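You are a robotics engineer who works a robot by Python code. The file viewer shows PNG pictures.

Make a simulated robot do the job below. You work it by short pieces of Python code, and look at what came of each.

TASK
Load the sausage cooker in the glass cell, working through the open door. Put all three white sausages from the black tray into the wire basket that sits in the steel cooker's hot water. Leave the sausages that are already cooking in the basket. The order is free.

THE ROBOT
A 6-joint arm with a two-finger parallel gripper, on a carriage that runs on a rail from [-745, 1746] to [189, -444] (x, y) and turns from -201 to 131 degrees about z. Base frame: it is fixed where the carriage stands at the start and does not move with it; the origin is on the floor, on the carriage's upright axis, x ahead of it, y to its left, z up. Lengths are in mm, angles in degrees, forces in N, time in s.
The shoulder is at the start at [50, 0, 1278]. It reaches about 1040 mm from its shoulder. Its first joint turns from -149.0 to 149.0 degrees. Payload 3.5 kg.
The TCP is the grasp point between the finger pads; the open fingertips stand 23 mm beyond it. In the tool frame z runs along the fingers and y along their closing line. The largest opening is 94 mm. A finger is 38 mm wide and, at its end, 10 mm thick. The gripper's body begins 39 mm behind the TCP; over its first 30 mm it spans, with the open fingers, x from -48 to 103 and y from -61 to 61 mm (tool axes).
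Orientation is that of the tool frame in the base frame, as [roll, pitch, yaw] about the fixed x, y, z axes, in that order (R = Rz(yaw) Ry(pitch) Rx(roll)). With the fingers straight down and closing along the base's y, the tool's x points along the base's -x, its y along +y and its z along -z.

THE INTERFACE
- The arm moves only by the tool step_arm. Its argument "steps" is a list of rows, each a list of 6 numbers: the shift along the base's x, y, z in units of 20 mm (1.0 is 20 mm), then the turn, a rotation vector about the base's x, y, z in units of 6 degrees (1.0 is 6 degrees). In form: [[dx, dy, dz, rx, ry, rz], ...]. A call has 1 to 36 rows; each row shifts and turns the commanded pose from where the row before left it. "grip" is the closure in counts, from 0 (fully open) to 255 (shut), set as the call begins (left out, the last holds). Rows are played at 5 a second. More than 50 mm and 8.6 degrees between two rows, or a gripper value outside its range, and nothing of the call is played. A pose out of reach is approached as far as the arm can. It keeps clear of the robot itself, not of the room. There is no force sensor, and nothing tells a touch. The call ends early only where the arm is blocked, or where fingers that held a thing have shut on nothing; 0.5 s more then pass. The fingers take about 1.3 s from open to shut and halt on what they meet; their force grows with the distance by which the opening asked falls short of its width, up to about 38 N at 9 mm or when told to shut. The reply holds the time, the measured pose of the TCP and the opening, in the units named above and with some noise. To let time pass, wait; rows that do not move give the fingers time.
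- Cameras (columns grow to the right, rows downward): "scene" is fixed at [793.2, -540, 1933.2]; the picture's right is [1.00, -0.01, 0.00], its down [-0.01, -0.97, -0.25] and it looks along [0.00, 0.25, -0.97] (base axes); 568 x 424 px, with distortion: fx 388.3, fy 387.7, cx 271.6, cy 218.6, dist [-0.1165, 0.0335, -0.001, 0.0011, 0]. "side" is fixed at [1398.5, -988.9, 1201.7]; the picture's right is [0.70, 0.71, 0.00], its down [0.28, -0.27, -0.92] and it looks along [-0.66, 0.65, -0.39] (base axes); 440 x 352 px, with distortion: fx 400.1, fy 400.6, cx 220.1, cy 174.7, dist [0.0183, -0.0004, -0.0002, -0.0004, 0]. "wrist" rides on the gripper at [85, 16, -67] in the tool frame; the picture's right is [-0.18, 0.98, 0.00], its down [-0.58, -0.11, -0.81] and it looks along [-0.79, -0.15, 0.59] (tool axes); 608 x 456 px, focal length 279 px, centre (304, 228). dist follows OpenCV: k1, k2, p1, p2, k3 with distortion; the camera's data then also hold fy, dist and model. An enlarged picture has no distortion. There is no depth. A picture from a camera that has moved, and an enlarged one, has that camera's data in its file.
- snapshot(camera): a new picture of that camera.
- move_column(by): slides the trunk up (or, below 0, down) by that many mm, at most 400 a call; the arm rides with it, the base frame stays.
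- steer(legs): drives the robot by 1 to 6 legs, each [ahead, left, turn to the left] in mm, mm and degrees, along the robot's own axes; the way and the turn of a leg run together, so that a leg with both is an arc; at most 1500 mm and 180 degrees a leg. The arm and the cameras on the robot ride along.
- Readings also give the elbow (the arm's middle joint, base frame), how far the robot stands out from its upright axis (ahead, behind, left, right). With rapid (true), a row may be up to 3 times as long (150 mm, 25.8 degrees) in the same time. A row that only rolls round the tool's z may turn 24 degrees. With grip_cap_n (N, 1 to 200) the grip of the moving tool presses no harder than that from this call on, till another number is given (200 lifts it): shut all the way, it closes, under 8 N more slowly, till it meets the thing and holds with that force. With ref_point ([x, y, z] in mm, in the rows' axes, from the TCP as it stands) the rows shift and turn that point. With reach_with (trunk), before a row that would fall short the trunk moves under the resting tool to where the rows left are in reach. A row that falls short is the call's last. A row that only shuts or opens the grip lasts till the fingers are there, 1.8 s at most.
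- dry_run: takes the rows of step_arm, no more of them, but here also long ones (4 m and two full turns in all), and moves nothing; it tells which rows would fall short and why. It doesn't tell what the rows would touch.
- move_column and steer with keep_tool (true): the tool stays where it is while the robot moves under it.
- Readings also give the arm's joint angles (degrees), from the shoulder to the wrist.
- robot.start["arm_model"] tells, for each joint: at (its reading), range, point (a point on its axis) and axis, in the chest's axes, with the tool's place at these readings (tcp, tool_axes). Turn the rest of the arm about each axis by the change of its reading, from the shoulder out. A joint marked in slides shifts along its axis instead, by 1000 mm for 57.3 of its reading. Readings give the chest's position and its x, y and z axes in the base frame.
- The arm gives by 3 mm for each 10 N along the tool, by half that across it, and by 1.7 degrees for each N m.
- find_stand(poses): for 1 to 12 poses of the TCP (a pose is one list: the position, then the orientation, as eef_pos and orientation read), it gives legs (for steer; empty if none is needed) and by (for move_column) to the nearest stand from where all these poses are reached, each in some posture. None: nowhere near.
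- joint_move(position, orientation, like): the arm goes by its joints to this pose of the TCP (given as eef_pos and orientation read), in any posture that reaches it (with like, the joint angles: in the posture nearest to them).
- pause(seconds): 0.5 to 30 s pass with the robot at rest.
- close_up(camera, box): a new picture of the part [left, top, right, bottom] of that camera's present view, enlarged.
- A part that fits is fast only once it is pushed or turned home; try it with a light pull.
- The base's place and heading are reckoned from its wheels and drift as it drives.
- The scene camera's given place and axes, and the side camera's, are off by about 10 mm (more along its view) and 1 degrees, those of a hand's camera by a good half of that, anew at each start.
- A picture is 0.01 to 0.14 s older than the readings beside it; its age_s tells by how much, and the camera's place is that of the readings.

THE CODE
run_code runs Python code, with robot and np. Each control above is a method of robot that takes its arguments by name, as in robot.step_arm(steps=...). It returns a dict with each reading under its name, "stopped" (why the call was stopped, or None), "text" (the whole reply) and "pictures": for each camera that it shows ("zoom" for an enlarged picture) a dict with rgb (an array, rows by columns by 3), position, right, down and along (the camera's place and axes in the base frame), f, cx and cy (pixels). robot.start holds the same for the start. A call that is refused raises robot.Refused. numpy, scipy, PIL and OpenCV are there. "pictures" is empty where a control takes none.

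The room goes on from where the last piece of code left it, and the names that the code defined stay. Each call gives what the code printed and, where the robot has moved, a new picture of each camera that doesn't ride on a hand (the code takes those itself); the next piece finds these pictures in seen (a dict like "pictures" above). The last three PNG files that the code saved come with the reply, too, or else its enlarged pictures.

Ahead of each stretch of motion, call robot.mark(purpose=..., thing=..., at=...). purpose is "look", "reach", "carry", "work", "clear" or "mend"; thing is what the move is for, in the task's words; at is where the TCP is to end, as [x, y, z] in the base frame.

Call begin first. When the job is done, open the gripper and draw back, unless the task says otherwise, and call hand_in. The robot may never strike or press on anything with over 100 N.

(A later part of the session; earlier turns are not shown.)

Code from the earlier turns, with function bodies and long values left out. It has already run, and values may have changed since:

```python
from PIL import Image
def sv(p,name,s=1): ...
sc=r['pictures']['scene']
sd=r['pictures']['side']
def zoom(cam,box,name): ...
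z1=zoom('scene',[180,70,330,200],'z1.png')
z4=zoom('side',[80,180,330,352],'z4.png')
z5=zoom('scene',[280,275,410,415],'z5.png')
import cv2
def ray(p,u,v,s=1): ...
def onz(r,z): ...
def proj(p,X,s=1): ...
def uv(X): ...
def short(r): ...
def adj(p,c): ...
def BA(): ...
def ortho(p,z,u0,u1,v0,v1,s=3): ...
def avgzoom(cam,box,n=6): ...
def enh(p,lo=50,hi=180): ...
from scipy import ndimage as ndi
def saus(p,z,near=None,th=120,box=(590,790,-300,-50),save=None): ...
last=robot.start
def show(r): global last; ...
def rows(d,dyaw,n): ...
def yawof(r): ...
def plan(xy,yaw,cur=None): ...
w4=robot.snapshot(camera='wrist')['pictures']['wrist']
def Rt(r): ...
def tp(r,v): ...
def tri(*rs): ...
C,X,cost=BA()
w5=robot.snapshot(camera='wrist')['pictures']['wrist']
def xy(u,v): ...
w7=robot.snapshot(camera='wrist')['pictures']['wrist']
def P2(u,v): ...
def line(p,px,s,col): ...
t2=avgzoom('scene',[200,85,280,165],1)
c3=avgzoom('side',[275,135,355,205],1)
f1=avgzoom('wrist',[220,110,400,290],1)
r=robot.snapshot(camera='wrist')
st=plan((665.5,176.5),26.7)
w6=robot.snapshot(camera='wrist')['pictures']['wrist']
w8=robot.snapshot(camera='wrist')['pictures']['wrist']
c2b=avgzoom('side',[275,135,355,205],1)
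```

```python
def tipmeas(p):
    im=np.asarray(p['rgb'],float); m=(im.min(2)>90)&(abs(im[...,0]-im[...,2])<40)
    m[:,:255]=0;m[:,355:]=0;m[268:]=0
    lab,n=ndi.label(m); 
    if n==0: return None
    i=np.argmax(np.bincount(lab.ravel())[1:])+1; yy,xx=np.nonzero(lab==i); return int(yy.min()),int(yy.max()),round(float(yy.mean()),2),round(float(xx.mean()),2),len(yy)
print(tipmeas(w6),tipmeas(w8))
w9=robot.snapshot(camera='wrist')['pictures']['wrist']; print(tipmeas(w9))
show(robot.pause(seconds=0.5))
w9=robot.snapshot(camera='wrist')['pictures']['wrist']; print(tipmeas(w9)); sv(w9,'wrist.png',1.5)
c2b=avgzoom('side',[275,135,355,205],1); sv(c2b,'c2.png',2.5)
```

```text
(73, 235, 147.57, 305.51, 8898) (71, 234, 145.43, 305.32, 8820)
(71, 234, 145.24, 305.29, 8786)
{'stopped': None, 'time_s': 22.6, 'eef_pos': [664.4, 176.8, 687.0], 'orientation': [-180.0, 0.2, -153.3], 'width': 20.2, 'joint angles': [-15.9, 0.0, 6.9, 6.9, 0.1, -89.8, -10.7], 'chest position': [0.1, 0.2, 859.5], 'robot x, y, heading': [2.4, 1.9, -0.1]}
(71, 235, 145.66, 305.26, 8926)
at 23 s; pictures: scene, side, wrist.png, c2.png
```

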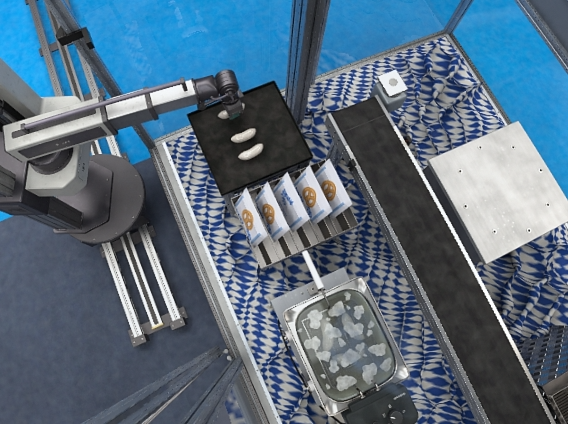

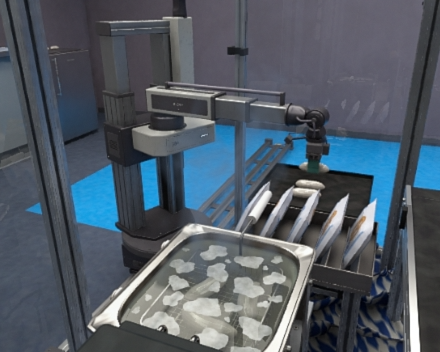

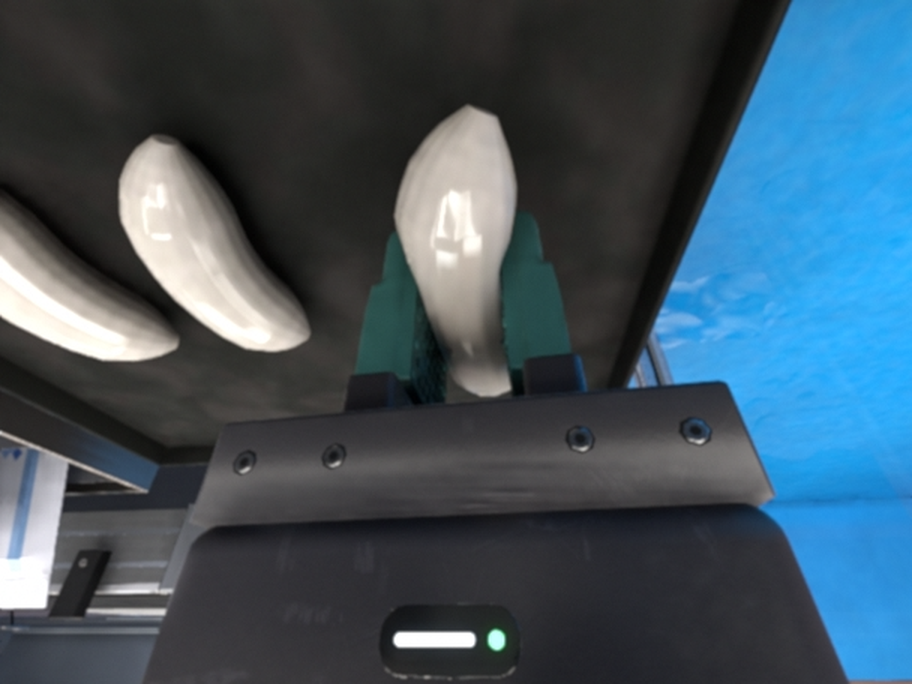

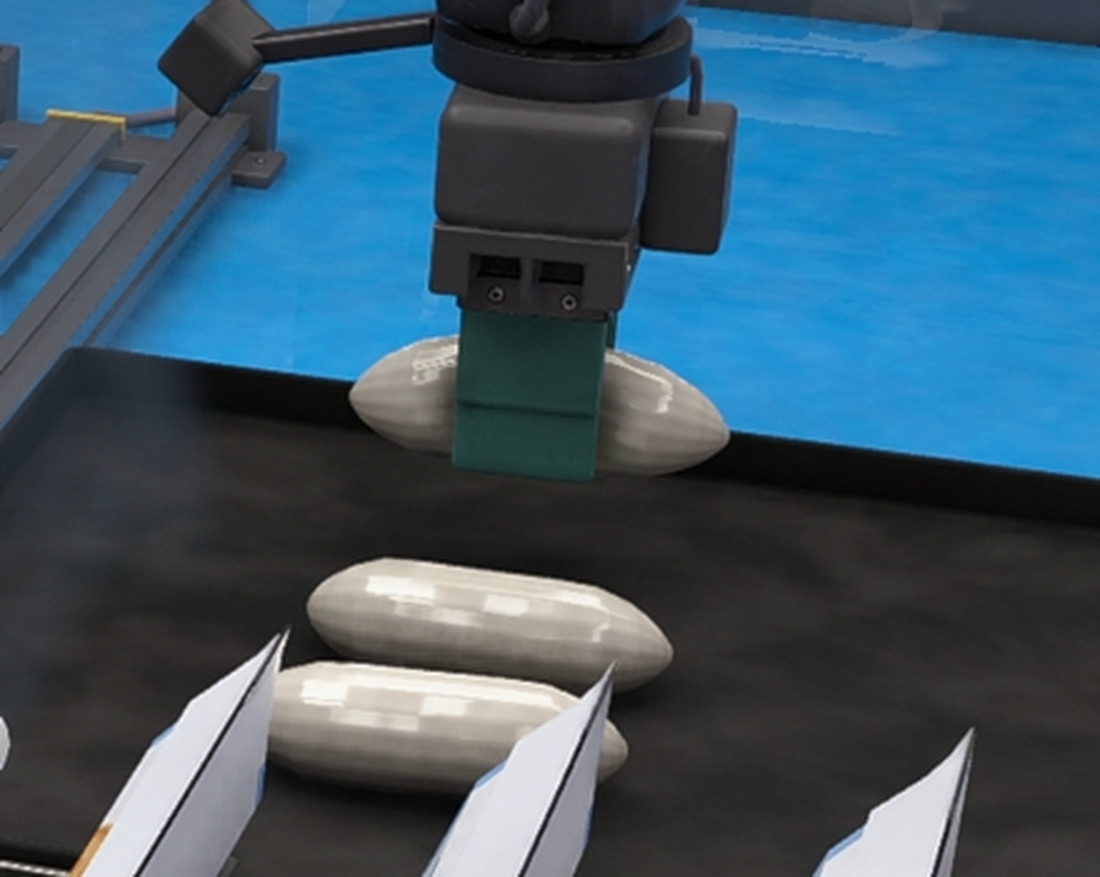

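```python
show(robot.move_column(by=210))
w9=robot.snapshot(camera='wrist')['pictures']['wrist']; print(tipmeas(w9)); sv(w9,'wrist.png',1.5)
c2b=avgzoom('side',[280,75,360,145],1); sv(c2b,'c2.png',2.5)
```

```text
{'stopped': None, 'time_s': 25.3, 'eef_pos': [665.2, 176.0, 897.8], 'orientation': [-180.0, 0.2, -153.3], 'width': 20.0, 'joint angles': [-15.9, 0.0, 6.9, 6.9, 0.1, -89.8, -10.7], 'chest position': [0.5, 0.3, 1070.4], 'robot x, y, heading': [2.4, 1.9, -0.1]}
(70, 225, 144.89, 304.8, 8826)
at 25 s; pictures: scene, side, wrist.png, c2.png
```

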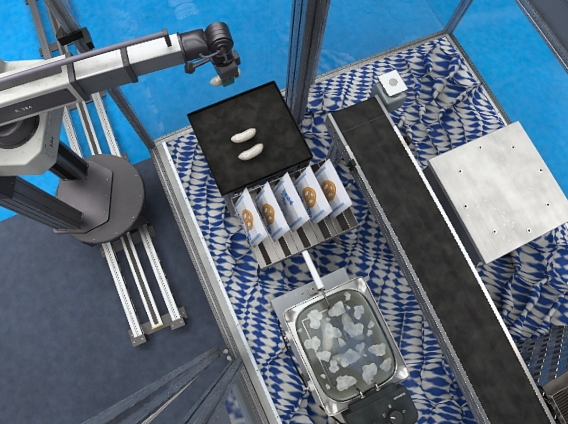

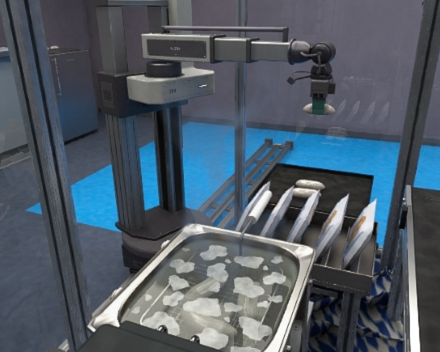

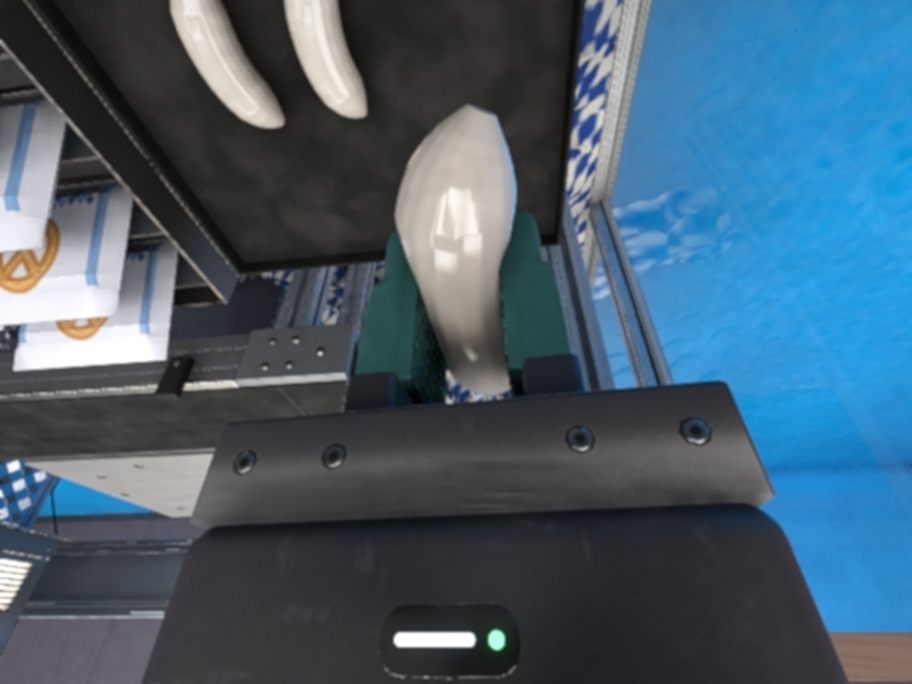

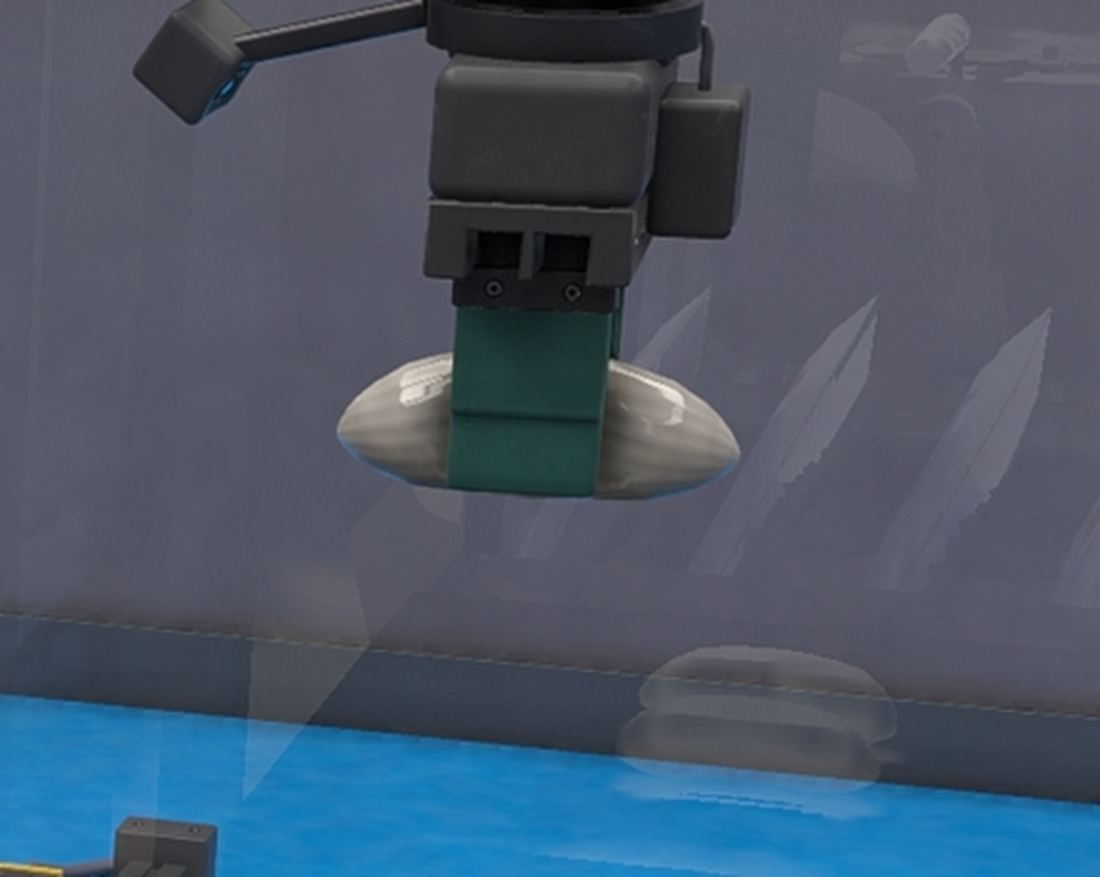

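```python
show(robot.steer(legs=[[174.7,-409.4,0]]))
rS=last
w10=robot.snapshot(camera='wrist')['pictures']['wrist']; w10['cam']=2; print(tipmeas(w10)); sv(w10,'wrist.png',1.5)
b1=avgzoom('scene',[295,288,400,402],1); b2=avgzoom('side',[120,225,305,352],1)
Image.fromarray(np.hstack([ortho(enh(adj(p,C[p['cam']]),50,200),751,580,780,-1100,-845,3) for p in (b1,b2)])).save('o.png')
```

```text
{'stopped': None, 'time_s': 28.2, 'eef_pos': [844.4, -244.0, 897.0], 'orientation': [180.0, 0.2, -154.0], 'width': 19.8, 'joint angles': [-16.0, 0.0, 6.9, 6.9, 0.1, -89.8, -10.7], 'chest position': [175.6, -413.0, 1069.4], 'robot x, y, heading': [177.2, -409.7, -0.8]}
(0, 241, 100.76, 308.48, 16972)
at 28 s; pictures: scene, side, wrist.png, o.png
```

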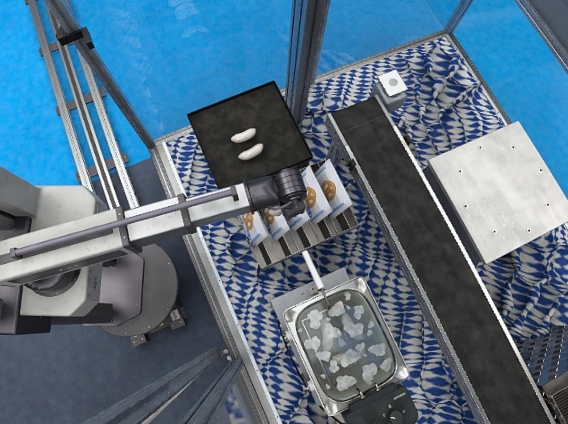

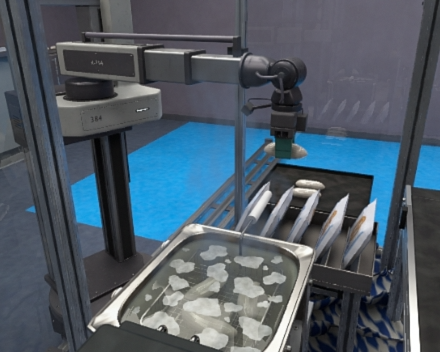

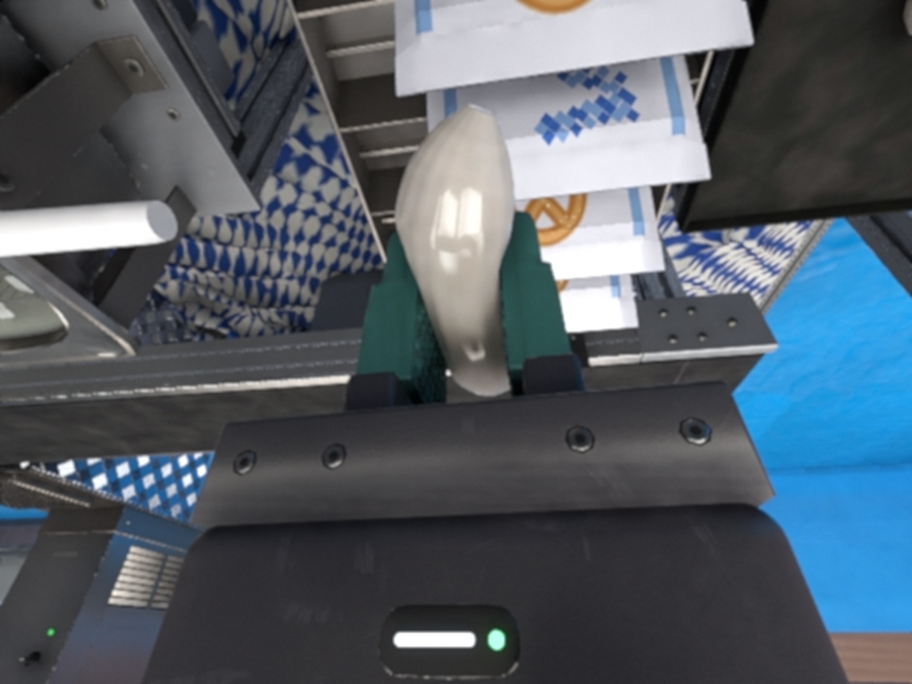

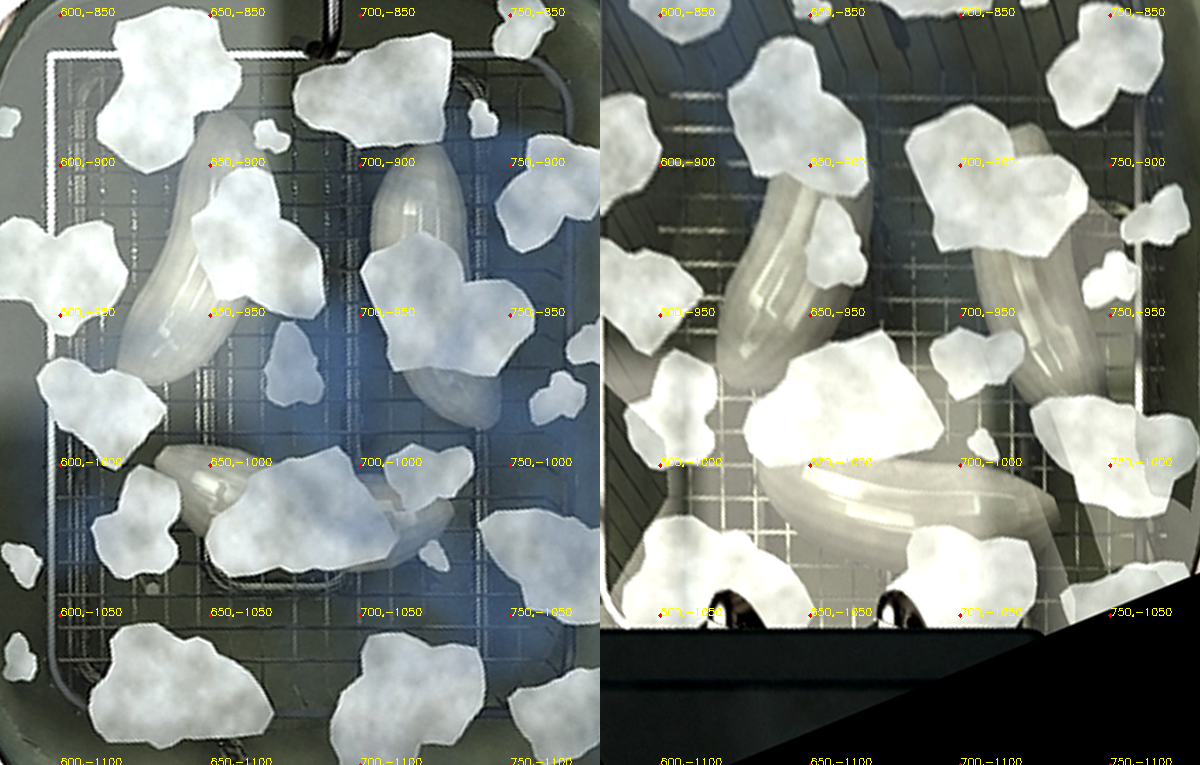

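```python
A=lambda p: adj(p,C[p['cam']])
for nm,a,b in (('box lip',(583,765),(200,737)),('box body',(537,815),(115,750)),('tube',(655,692),(365,762))):
    P,e_=tri(ray(A(z5),*a,2),ray(A(z4),*b,2.5)); print(nm,uv(P),e_)
def overlay(r,cam,half,name,s):
    base=sc if cam=='scene' else sd
    c=proj(A(base),tp(r,[0,0,-10])); box=[int(c[0]-half),int(c[1]-half*.8),int(c[0]+half),int(c[1]+half*.8)]
    box=[max(0,box[0]),max(0,box[1]),min(base['rgb'].shape[1],box[2]),min(base['rgb'].shape[0],box[3])]
    p=avgzoom(cam,box,1); sv(p,name,s); im=np.array(Image.open(name)); h=r['width']/2
    for v in ([19,-h-10,23],[-19,-h-10,23],[19,h+10,23],[-19,h+10,23],[53,0,10],[-53,0,10]):
        q=proj(A(p),tp(r,v),s); cv2.circle(im,(int(q[0]),int(q[1])),3,(255,0,0),-1); print(cam,v,q)
    Image.fromarray(im).save(name); return p
e1=overlay(rS,'scene',40,'c1.png',2); e2=overlay(rS,'side',40,'c2.png',2.5)
```

```text
box lip [  612.8 -1117.    819.8] [1.2 1.2]
box body [  585.8 -1127.6   814.2] [1.1 1.1]
tube [  659.9 -1103.1   814.5] [0.4 0.4]
scene [19, -19.9, 23] [527.8 588.4]
scene [-19, -19.9, 23] [684.1 511.5]
scene [19, 19.9, 23] [443.7 429.8]
scene [-19, 19.9, 23] [599.1 354. ]
scene [53, 0, 10] [344.9 562.4]
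scene [-53, 0, 10] [784.7 347.1]
side [19, -19.9, 23] [422.7 655. ]
side [-19, -19.9, 23] [640.4 677.9]
side [19, 19.9, 23] [471.6 583.4]
side [-19, 19.9, 23] [682.1 604.6]
side [53, 0, 10] [262.5 530.4]
side [-53, 0, 10] [863.  589.7]
at 28 s; pictures: c1.png, c2.png
```

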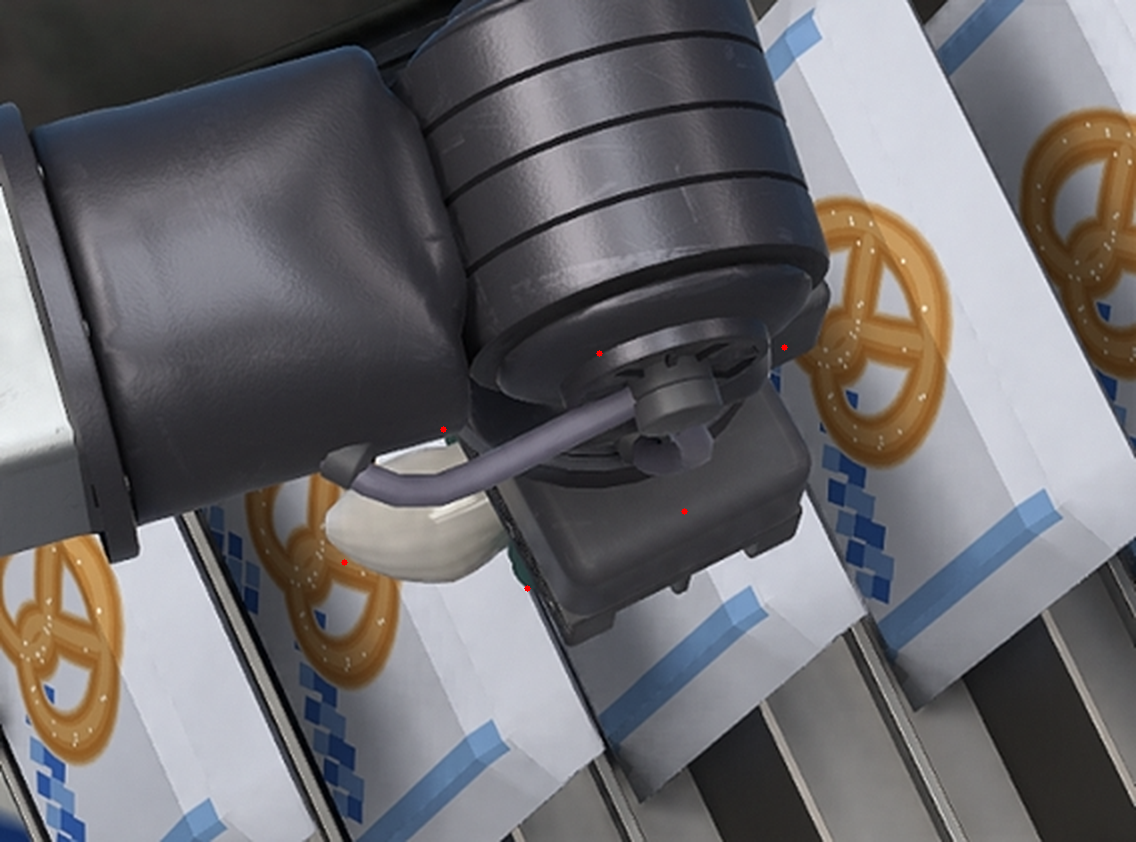

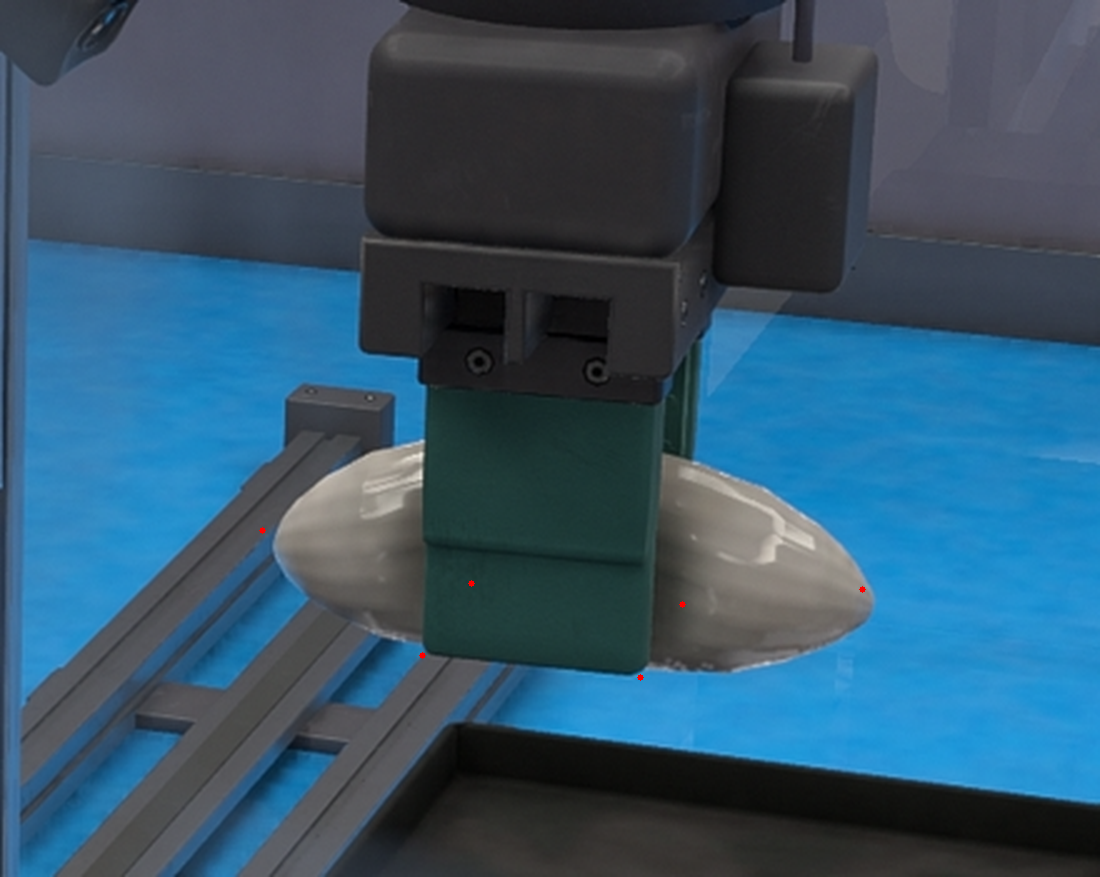

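```python
print('tubes',[uv(onz(ray(A(z5),*px,2),z)) for px,z in (((645,677),785),((648,682),805),((742,640),785))])
tgt=xy(683,-1053)
robot.mark(purpose='carry',thing='first white sausage to the wire basket',at=[*map(float,np.round(tgt)),811])
st=plan(tgt,23.1)
if st:
    show(robot.step_arm(steps=st))
    w11=robot.snapshot(camera='wrist')['pictures']['wrist']; w11['cam']=2; sv(w11,'wrist.png',2)
    rB=last
    e2=overlay(rB,'side',90,'c2.png',2.5)
```

```text
tubes [array([  662. , -1103.1,   785. ]), array([  659.7, -1100.5,   805. ]), array([  712.8, -1107.4,   785. ])]
n 14 ok dz [-0.5, 0.0, 0.5]
n 15 ok dz [-0.5, 0.0, 0.5]
n 16 ok dz [-1.0, -0.5]
{'stopped': None, 'time_s': 30.5, 'eef_pos': [973.5, -544.4, 897.4], 'orientation': [179.9, 0.2, -155.9], 'width': 19.8, 'joint angles': [9.3, 0.0, 10.3, 10.3, 0.2, -89.9, -34.2], 'chest position': [175.7, -413.2, 1069.4], 'robot x, y, heading': [177.3, -410.1, -0.8]}
side [19, -19.9, 23] [463.  567.5]
side [-19, -19.9, 23] [593.  590.9]
side [19, 19.9, 23] [512.9 505.6]
side [-19, 19.9, 23] [637.4 526.7]
side [53, 0, 10] [377.7 476.4]
side [-53, 0, 10] [735.3 536.5]
at 31 s; pictures: scene, side, wrist.png, c2.png
```

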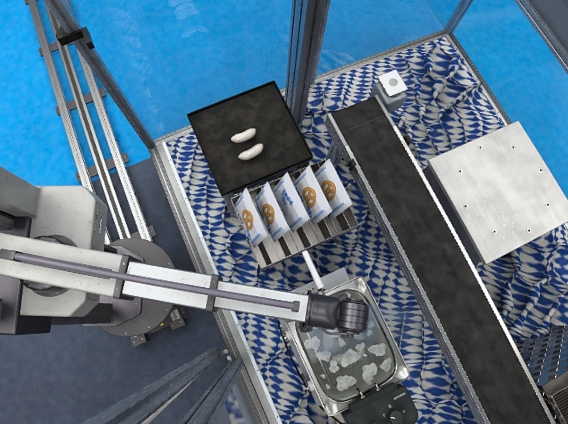

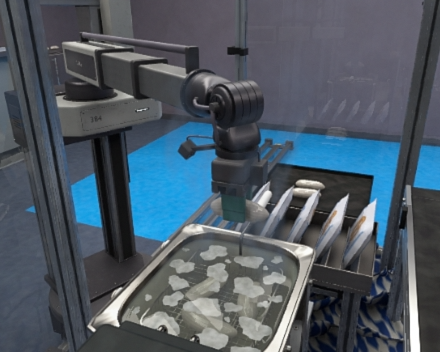

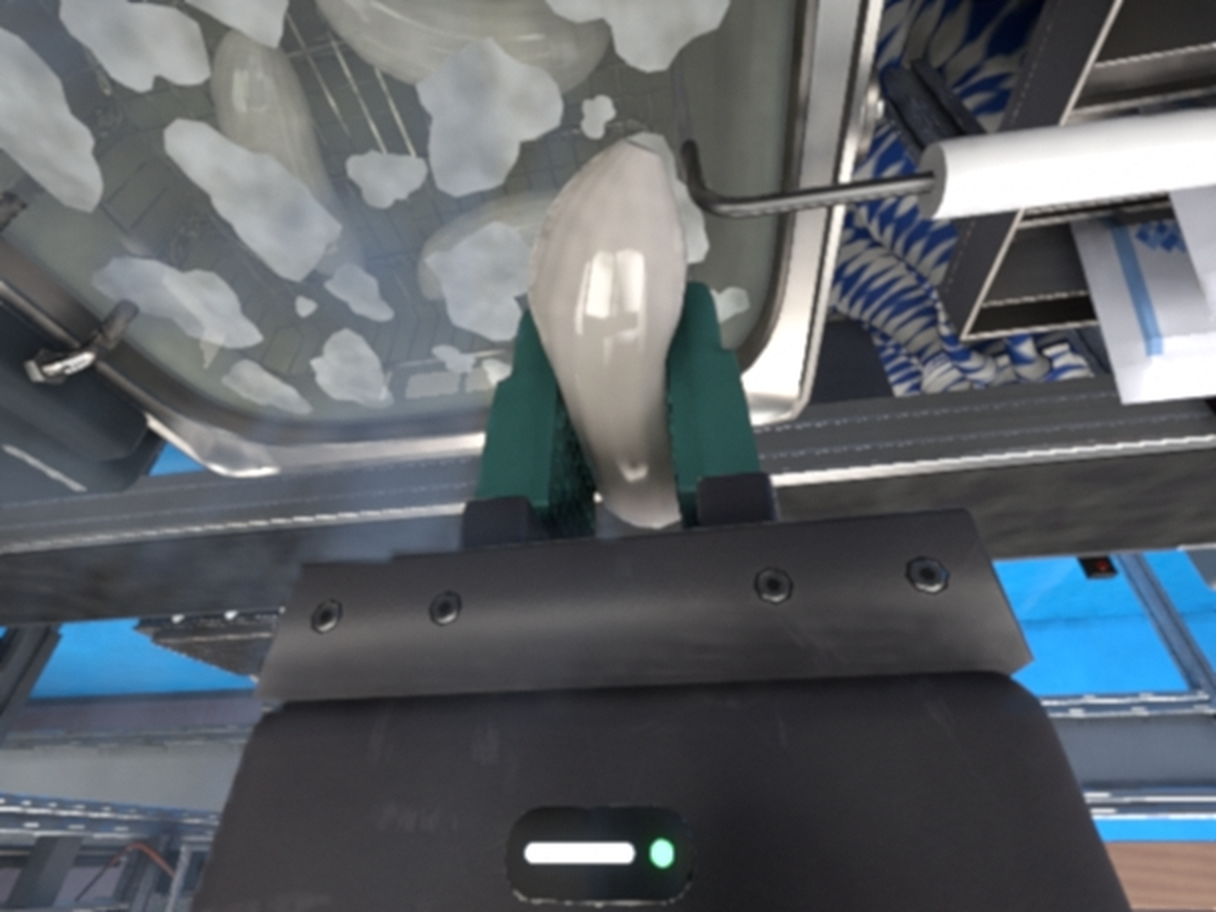

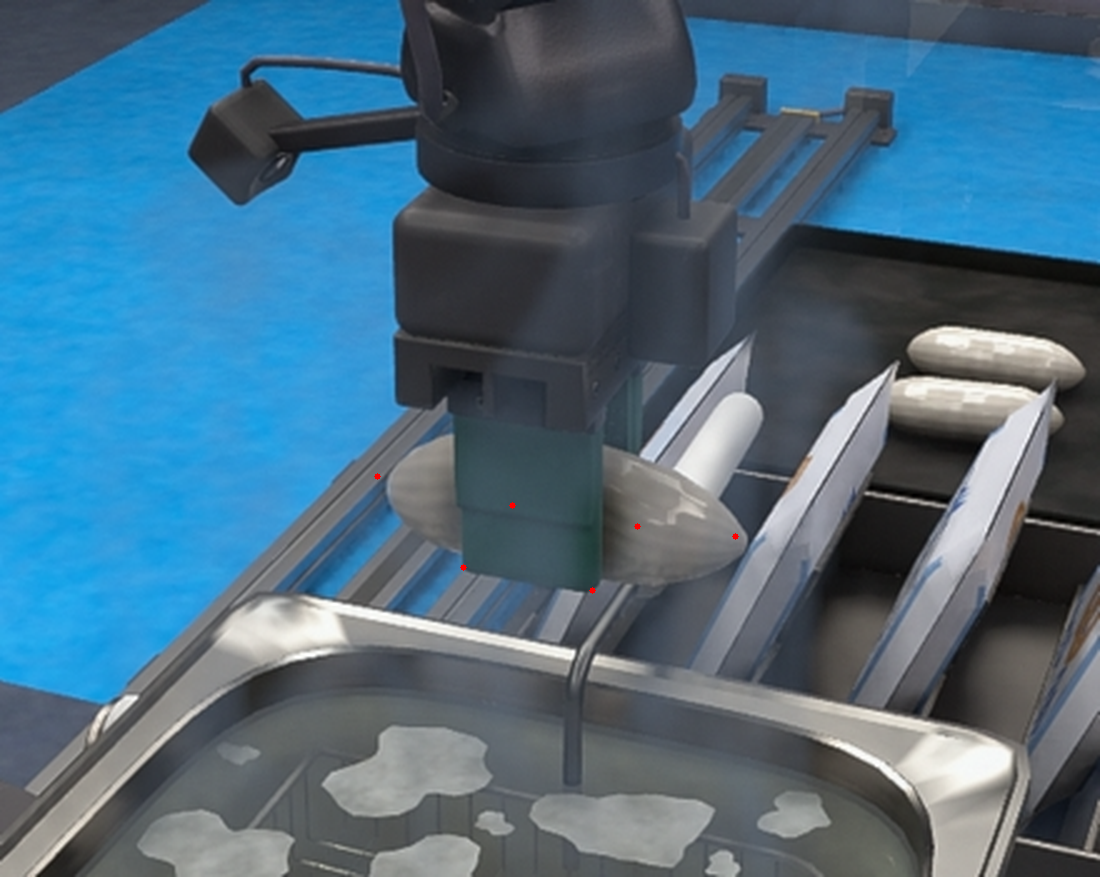

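```python
print([l for l in last['text'].split('\n') if 'reach' in l])
def jmove(p,yaw):
    hd=last['robot x, y, heading'][2]; ch=np.array(last['chest position']); sh=ch[:2]+50*np.array([np.cos(np.radians(hd)),np.sin(np.radians(hd))])
    d=np.array(p[:2])-sh; q1=-(np.degrees(np.arctan2(d[1],d[0]))-hd); s=(np.linalg.norm(d)-400)/2/17.45
    like=[float(k) for k in (q1,0,s,s,0,-90,-(yaw-hd)-q1)]; print('like',np.round(like,1))
    z0=(last['eef_pos'][2]+ch[2]-172)/2
    for dz in (0,-.7,.7,-1.5,1.5):
        try:
            return show(robot.joint_move(position=[float(p[0]),float(p[1]),float(z0+dz)],orientation=[180,0,float((yaw+360)%360-180)],like=like))
        except robot.Refused as e: print('refused',dz,e)
r=jmove(tgt,23.1)
print(uv(np.array(last['eef_pos'])))
w12=robot.snapshot(camera='wrist')['pictures']['wrist']; w12['cam']=2; sv(w12,'wrist.png',2)
rB2=last
e3=overlay(rB2,'side',110,'c2.png',2.5)
print('foam4',uv(tri(ray(A(w11),306,305,2),ray(A(z5),675,467,2),ray(A(z4),647,731,2.5))[0]),tri(ray(A(w11),306,305,2),ray(A(z5),675,467,2),ray(A(z4),647,731,2.5))[1])
```

```text
["out of reach, approached as far as the arm can: row 9 (row 9: the arm can't take that pose from this posture; short by 11.0 mm and 0.0 degrees)"]
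like [ 18.6   0.   13.3  13.3   0.  -90.  -42.5]
{'stopped': None, 'time_s': 32.2, 'eef_pos': [1040.9, -700.6, 897.7], 'orientation': [-179.9, 0.0, -156.8], 'width': 19.8, 'joint angles': [18.7, 0.0, 13.3, 13.3, -0.1, -90.0, -42.6], 'chest position': [175.2, -413.1, 1069.8], 'robot x, y, heading': [177.4, -410.2, -0.8]}
[  683.  -1052.6   897.7]
side [19, -19.9, 23] [460.5 570.6]
side [-19, -19.9, 23] [589.7 604.1]
side [19, 19.9, 23] [528.4 490.6]
side [-19, 19.9, 23] [651.3 520.1]
side [53, 0, 10] [384.9 463.2]
side [-53, 0, 10] [739.7 548.9]
foam4 [  720.2 -1024.    780.6] [0.1 0.2 0.2]
at 32 s; pictures: scene, side, wrist.png, c2.png
```

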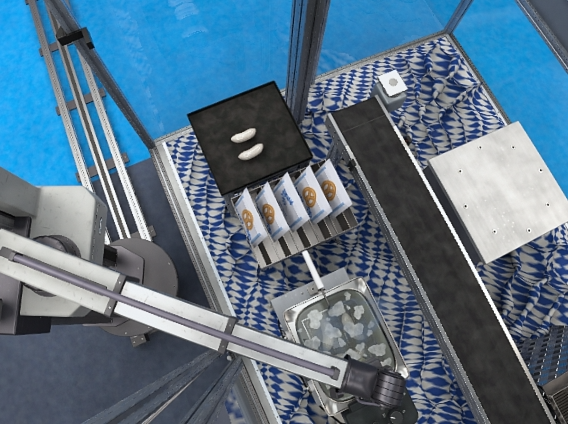

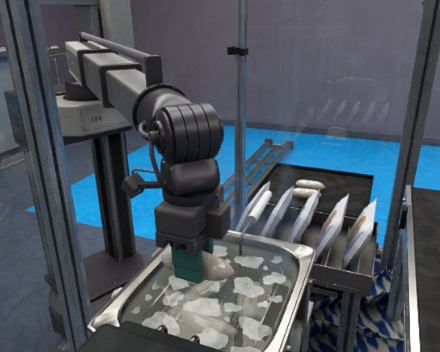

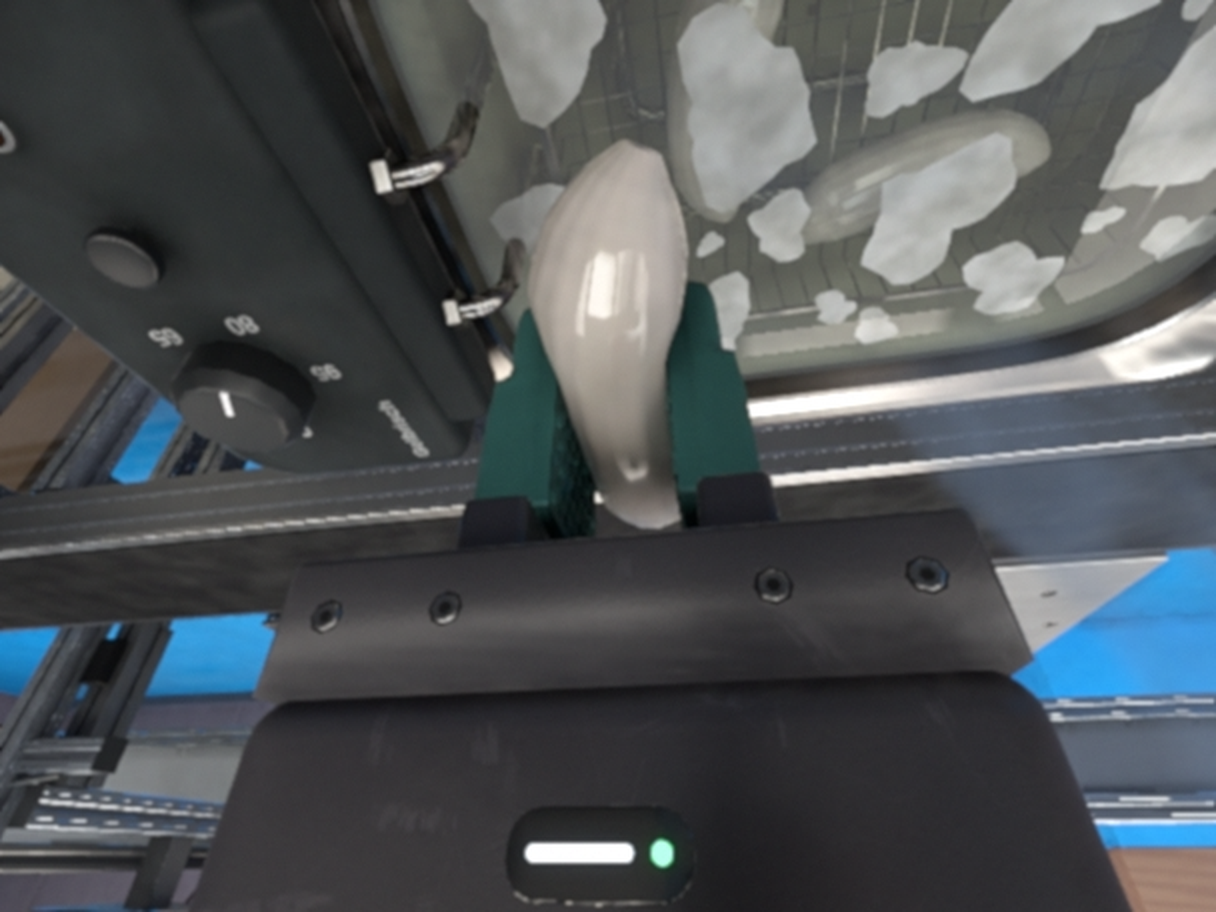

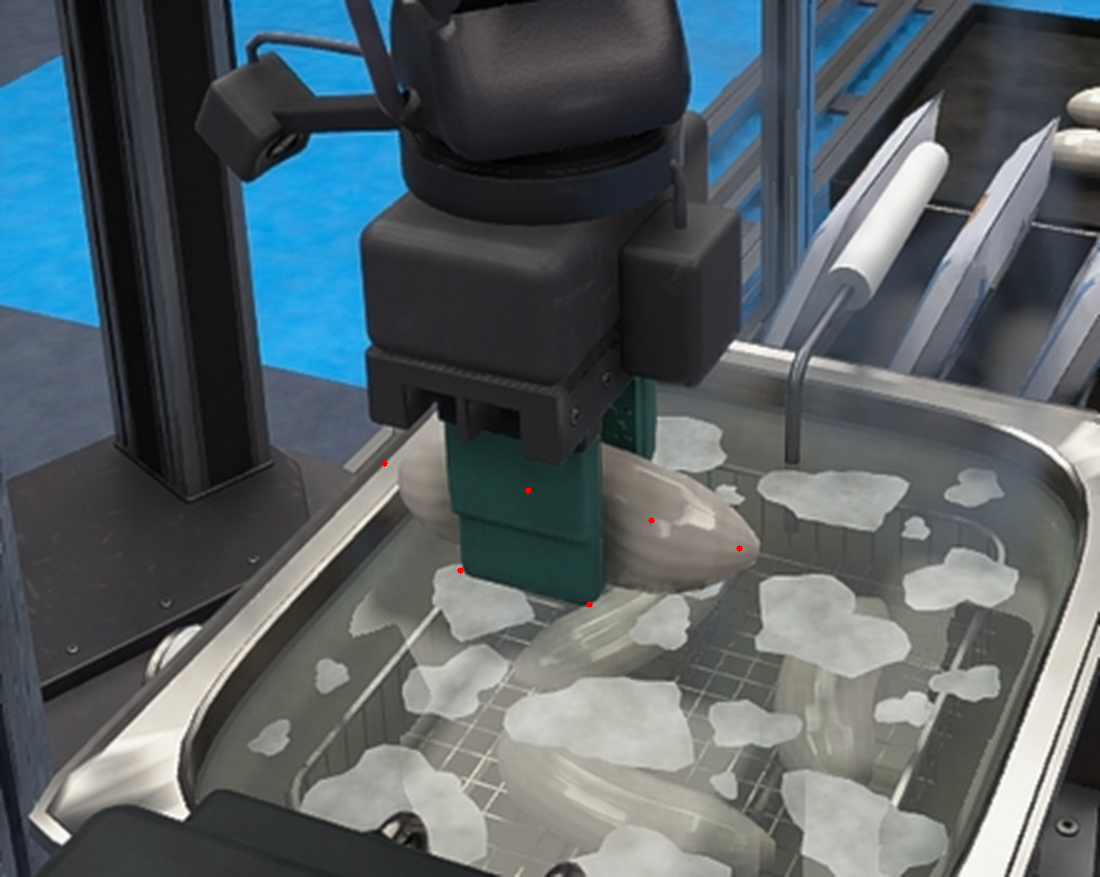

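```python
def zto(z): return show(robot.move_column(by=float(z+172.3-last['chest position'][2])))
zto(809.5)
w13=robot.snapshot(camera='wrist')['pictures']['wrist']; w13['cam']=2; sv(w13,'wrist0.png',1.5)
if last['stopped'] is None:
    robot.mark(purpose='clear',thing='first white sausage in the wire basket',at=[*map(float,np.round(tgt)),895])
    show(robot.step_arm(steps=[[0,0,0,0,0,0]],grip=138))
    w14=robot.snapshot(camera='wrist')['pictures']['wrist']; w14['cam']=2; sv(w14,'wrist.png',1.5)
    b2=avgzoom('side',[110,200,310,352],1); sv(b2,'c2.png',2.5)
```

```text
{'stopped': None, 'time_s': 33.8, 'eef_pos': [1040.3, -700.4, 809.5], 'orientation': [180.0, 0.0, -156.8], 'width': 19.8, 'joint angles': [18.7, 0.0, 13.3, 13.3, -0.1, -90.0, -42.6], 'chest position': [176.7, -411.8, 981.5], 'robot x, y, heading': [177.4, -410.2, -0.8]}
{'stopped': None, 'time_s': 34.5, 'eef_pos': [1040.3, -700.4, 809.6], 'orientation': [-179.9, 0.0, -156.8], 'width': 42.9, 'joint angles': [18.7, 0.0, 13.3, 13.3, -0.1, -90.0, -42.6], 'chest position': [176.7, -411.8, 981.5], 'robot x, y, heading': [177.4, -410.2, -0.8]}
at 35 s; pictures: scene, side, wrist0.png, wrist.png, c2.png
```

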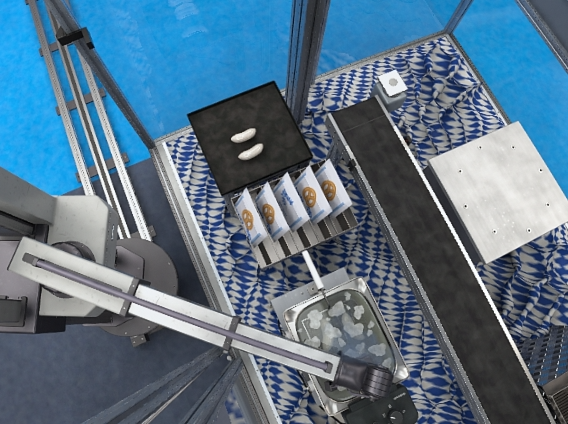

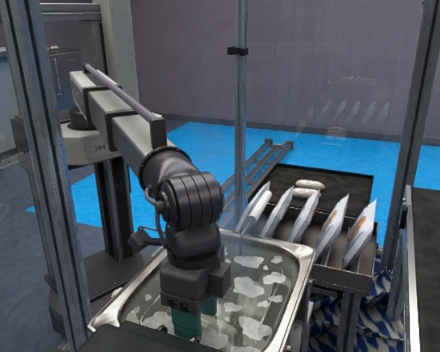

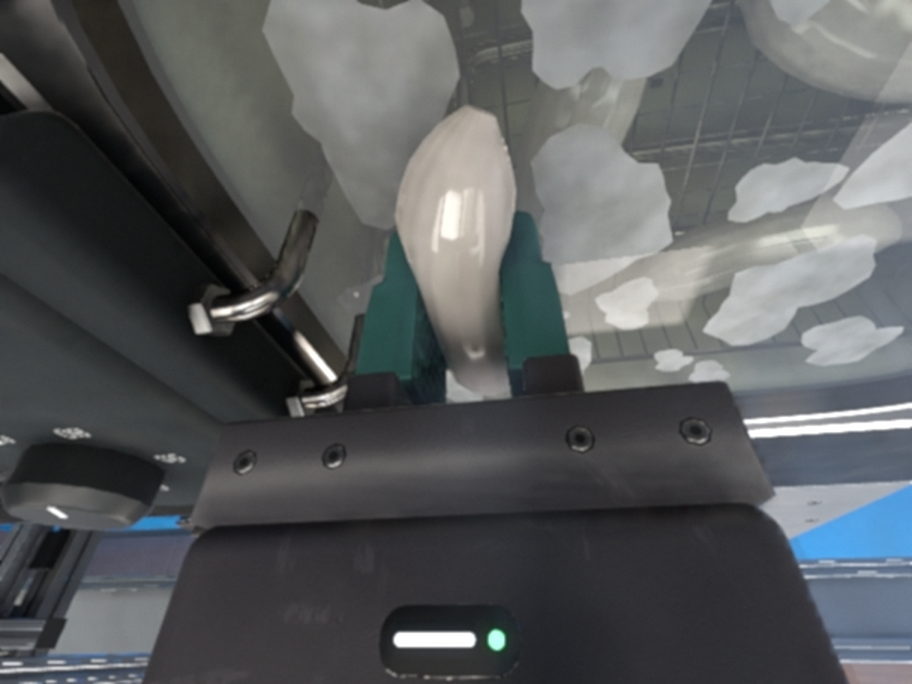

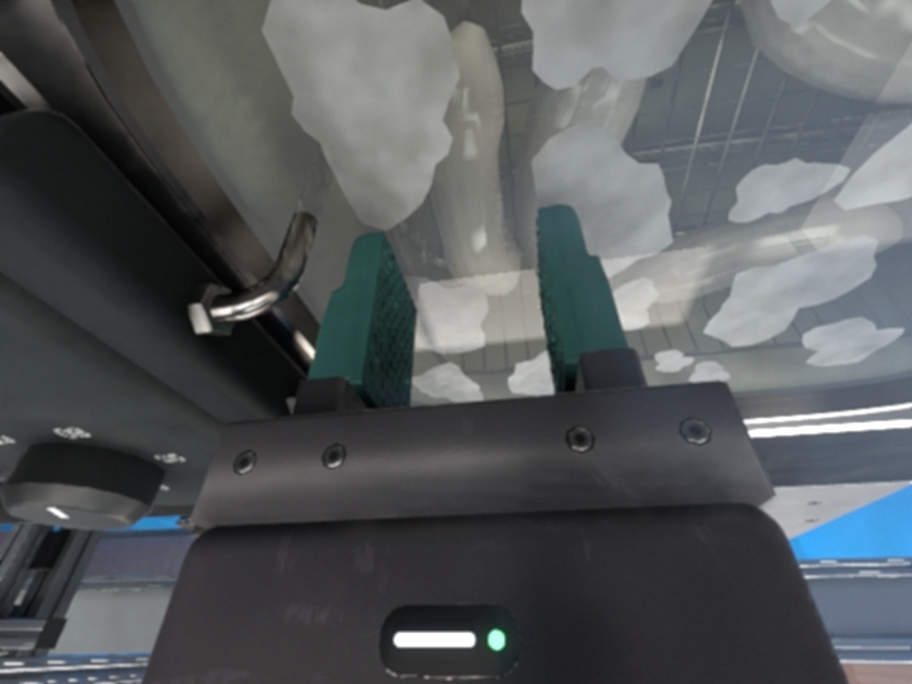

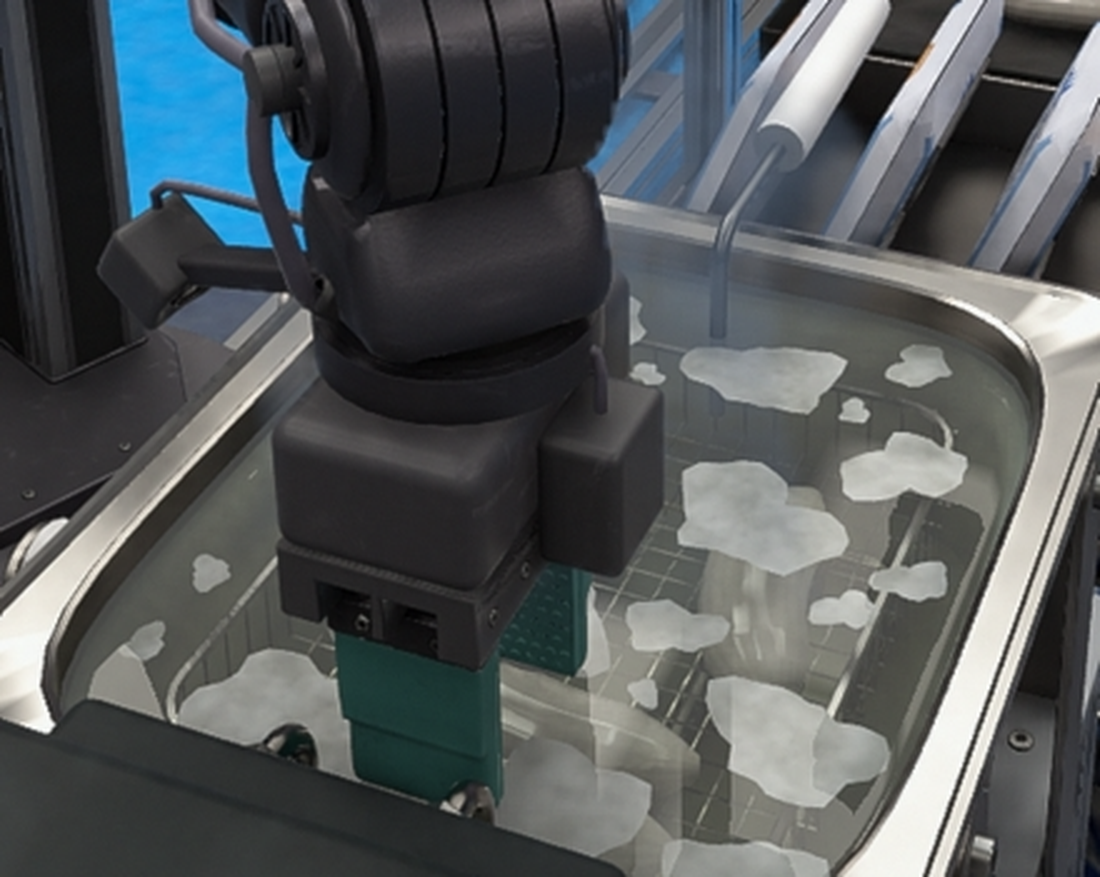

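```python
P,e_=tri(ray(A(z1),518,145),ray(A(sd),1020,465,2.5)); print('conveyor corner',uv(P),e_)
if uv(P)[0]>880 and P[2]<860:
    show(robot.step_arm(steps=[[0,0,0,0,0,0]],grip=103))
    zto(893)
    w15=robot.snapshot(camera='wrist')['pictures']['wrist']; w15['cam']=2; sv(w15,'wrist0.png',1.5)
    robot.mark(purpose='reach',thing='second white sausage on the black tray',at=[707.5,92,657.5])
    jmove((707.5,92),24)
    b1=avgzoom('scene',[295,288,400,402],1); b2=avgzoom('side',[120,225,305,352],1)
    Image.fromarray(np.hstack([ortho(enh(A(p),50,200),751,580,780,-1100,-845,3) for p in (b1,b2)])).save('o.png')
    e4=overlay(last,'side',40,'c2.png',2.5)
```

```text
conveyor corner [ 978.7 -267.4  724.5] [0.6 0.6]
{'stopped': None, 'time_s': 35.4, 'eef_pos': [1040.2, -700.5, 809.6], 'orientation': [-179.9, 0.0, -156.8], 'width': 55.7, 'joint angles': [18.7, 0.0, 13.3, 13.3, -0.1, -90.0, -42.6], 'chest position': [176.7, -411.8, 981.5], 'robot x, y, heading': [177.4, -410.2, -0.8]}
{'stopped': None, 'time_s': 36.9, 'eef_pos': [1040.5, -701.6, 892.1], 'orientation': [-179.9, 0.0, -156.8], 'width': 55.7, 'joint angles': [18.7, 0.0, 13.3, 13.3, -0.1, -90.0, -42.6], 'chest position': [176.6, -414.9, 1064.7], 'robot x, y, heading': [177.4, -410.2, -0.8]}
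like [-47.3   0.    8.6   8.6   0.  -90.   22.5]
{'stopped': None, 'time_s': 39.9, 'eef_pos': [706.0, 91.2, 893.7], 'orientation': [179.9, 0.0, -155.9], 'width': 55.7, 'joint angles': [-47.1, 0.0, 8.5, 8.5, 0.1, -90.0, 22.4], 'chest position': [176.6, -414.9, 1064.7], 'robot x, y, heading': [177.4, -410.2, -0.8]}
side [19, -37.85, 23] [437.8 624.1]
side [-19, -37.85, 23] [607.1 639. ]
side [19, 37.85, 23] [497.  545.2]
side [-19, 37.85, 23] [658.5 558.6]
side [53, 0, 10] [326.6 517.2]
side [-53, 0, 10] [789.7 555.1]
at 40 s; pictures: scene, side, wrist0.png, o.png, c2.png
```

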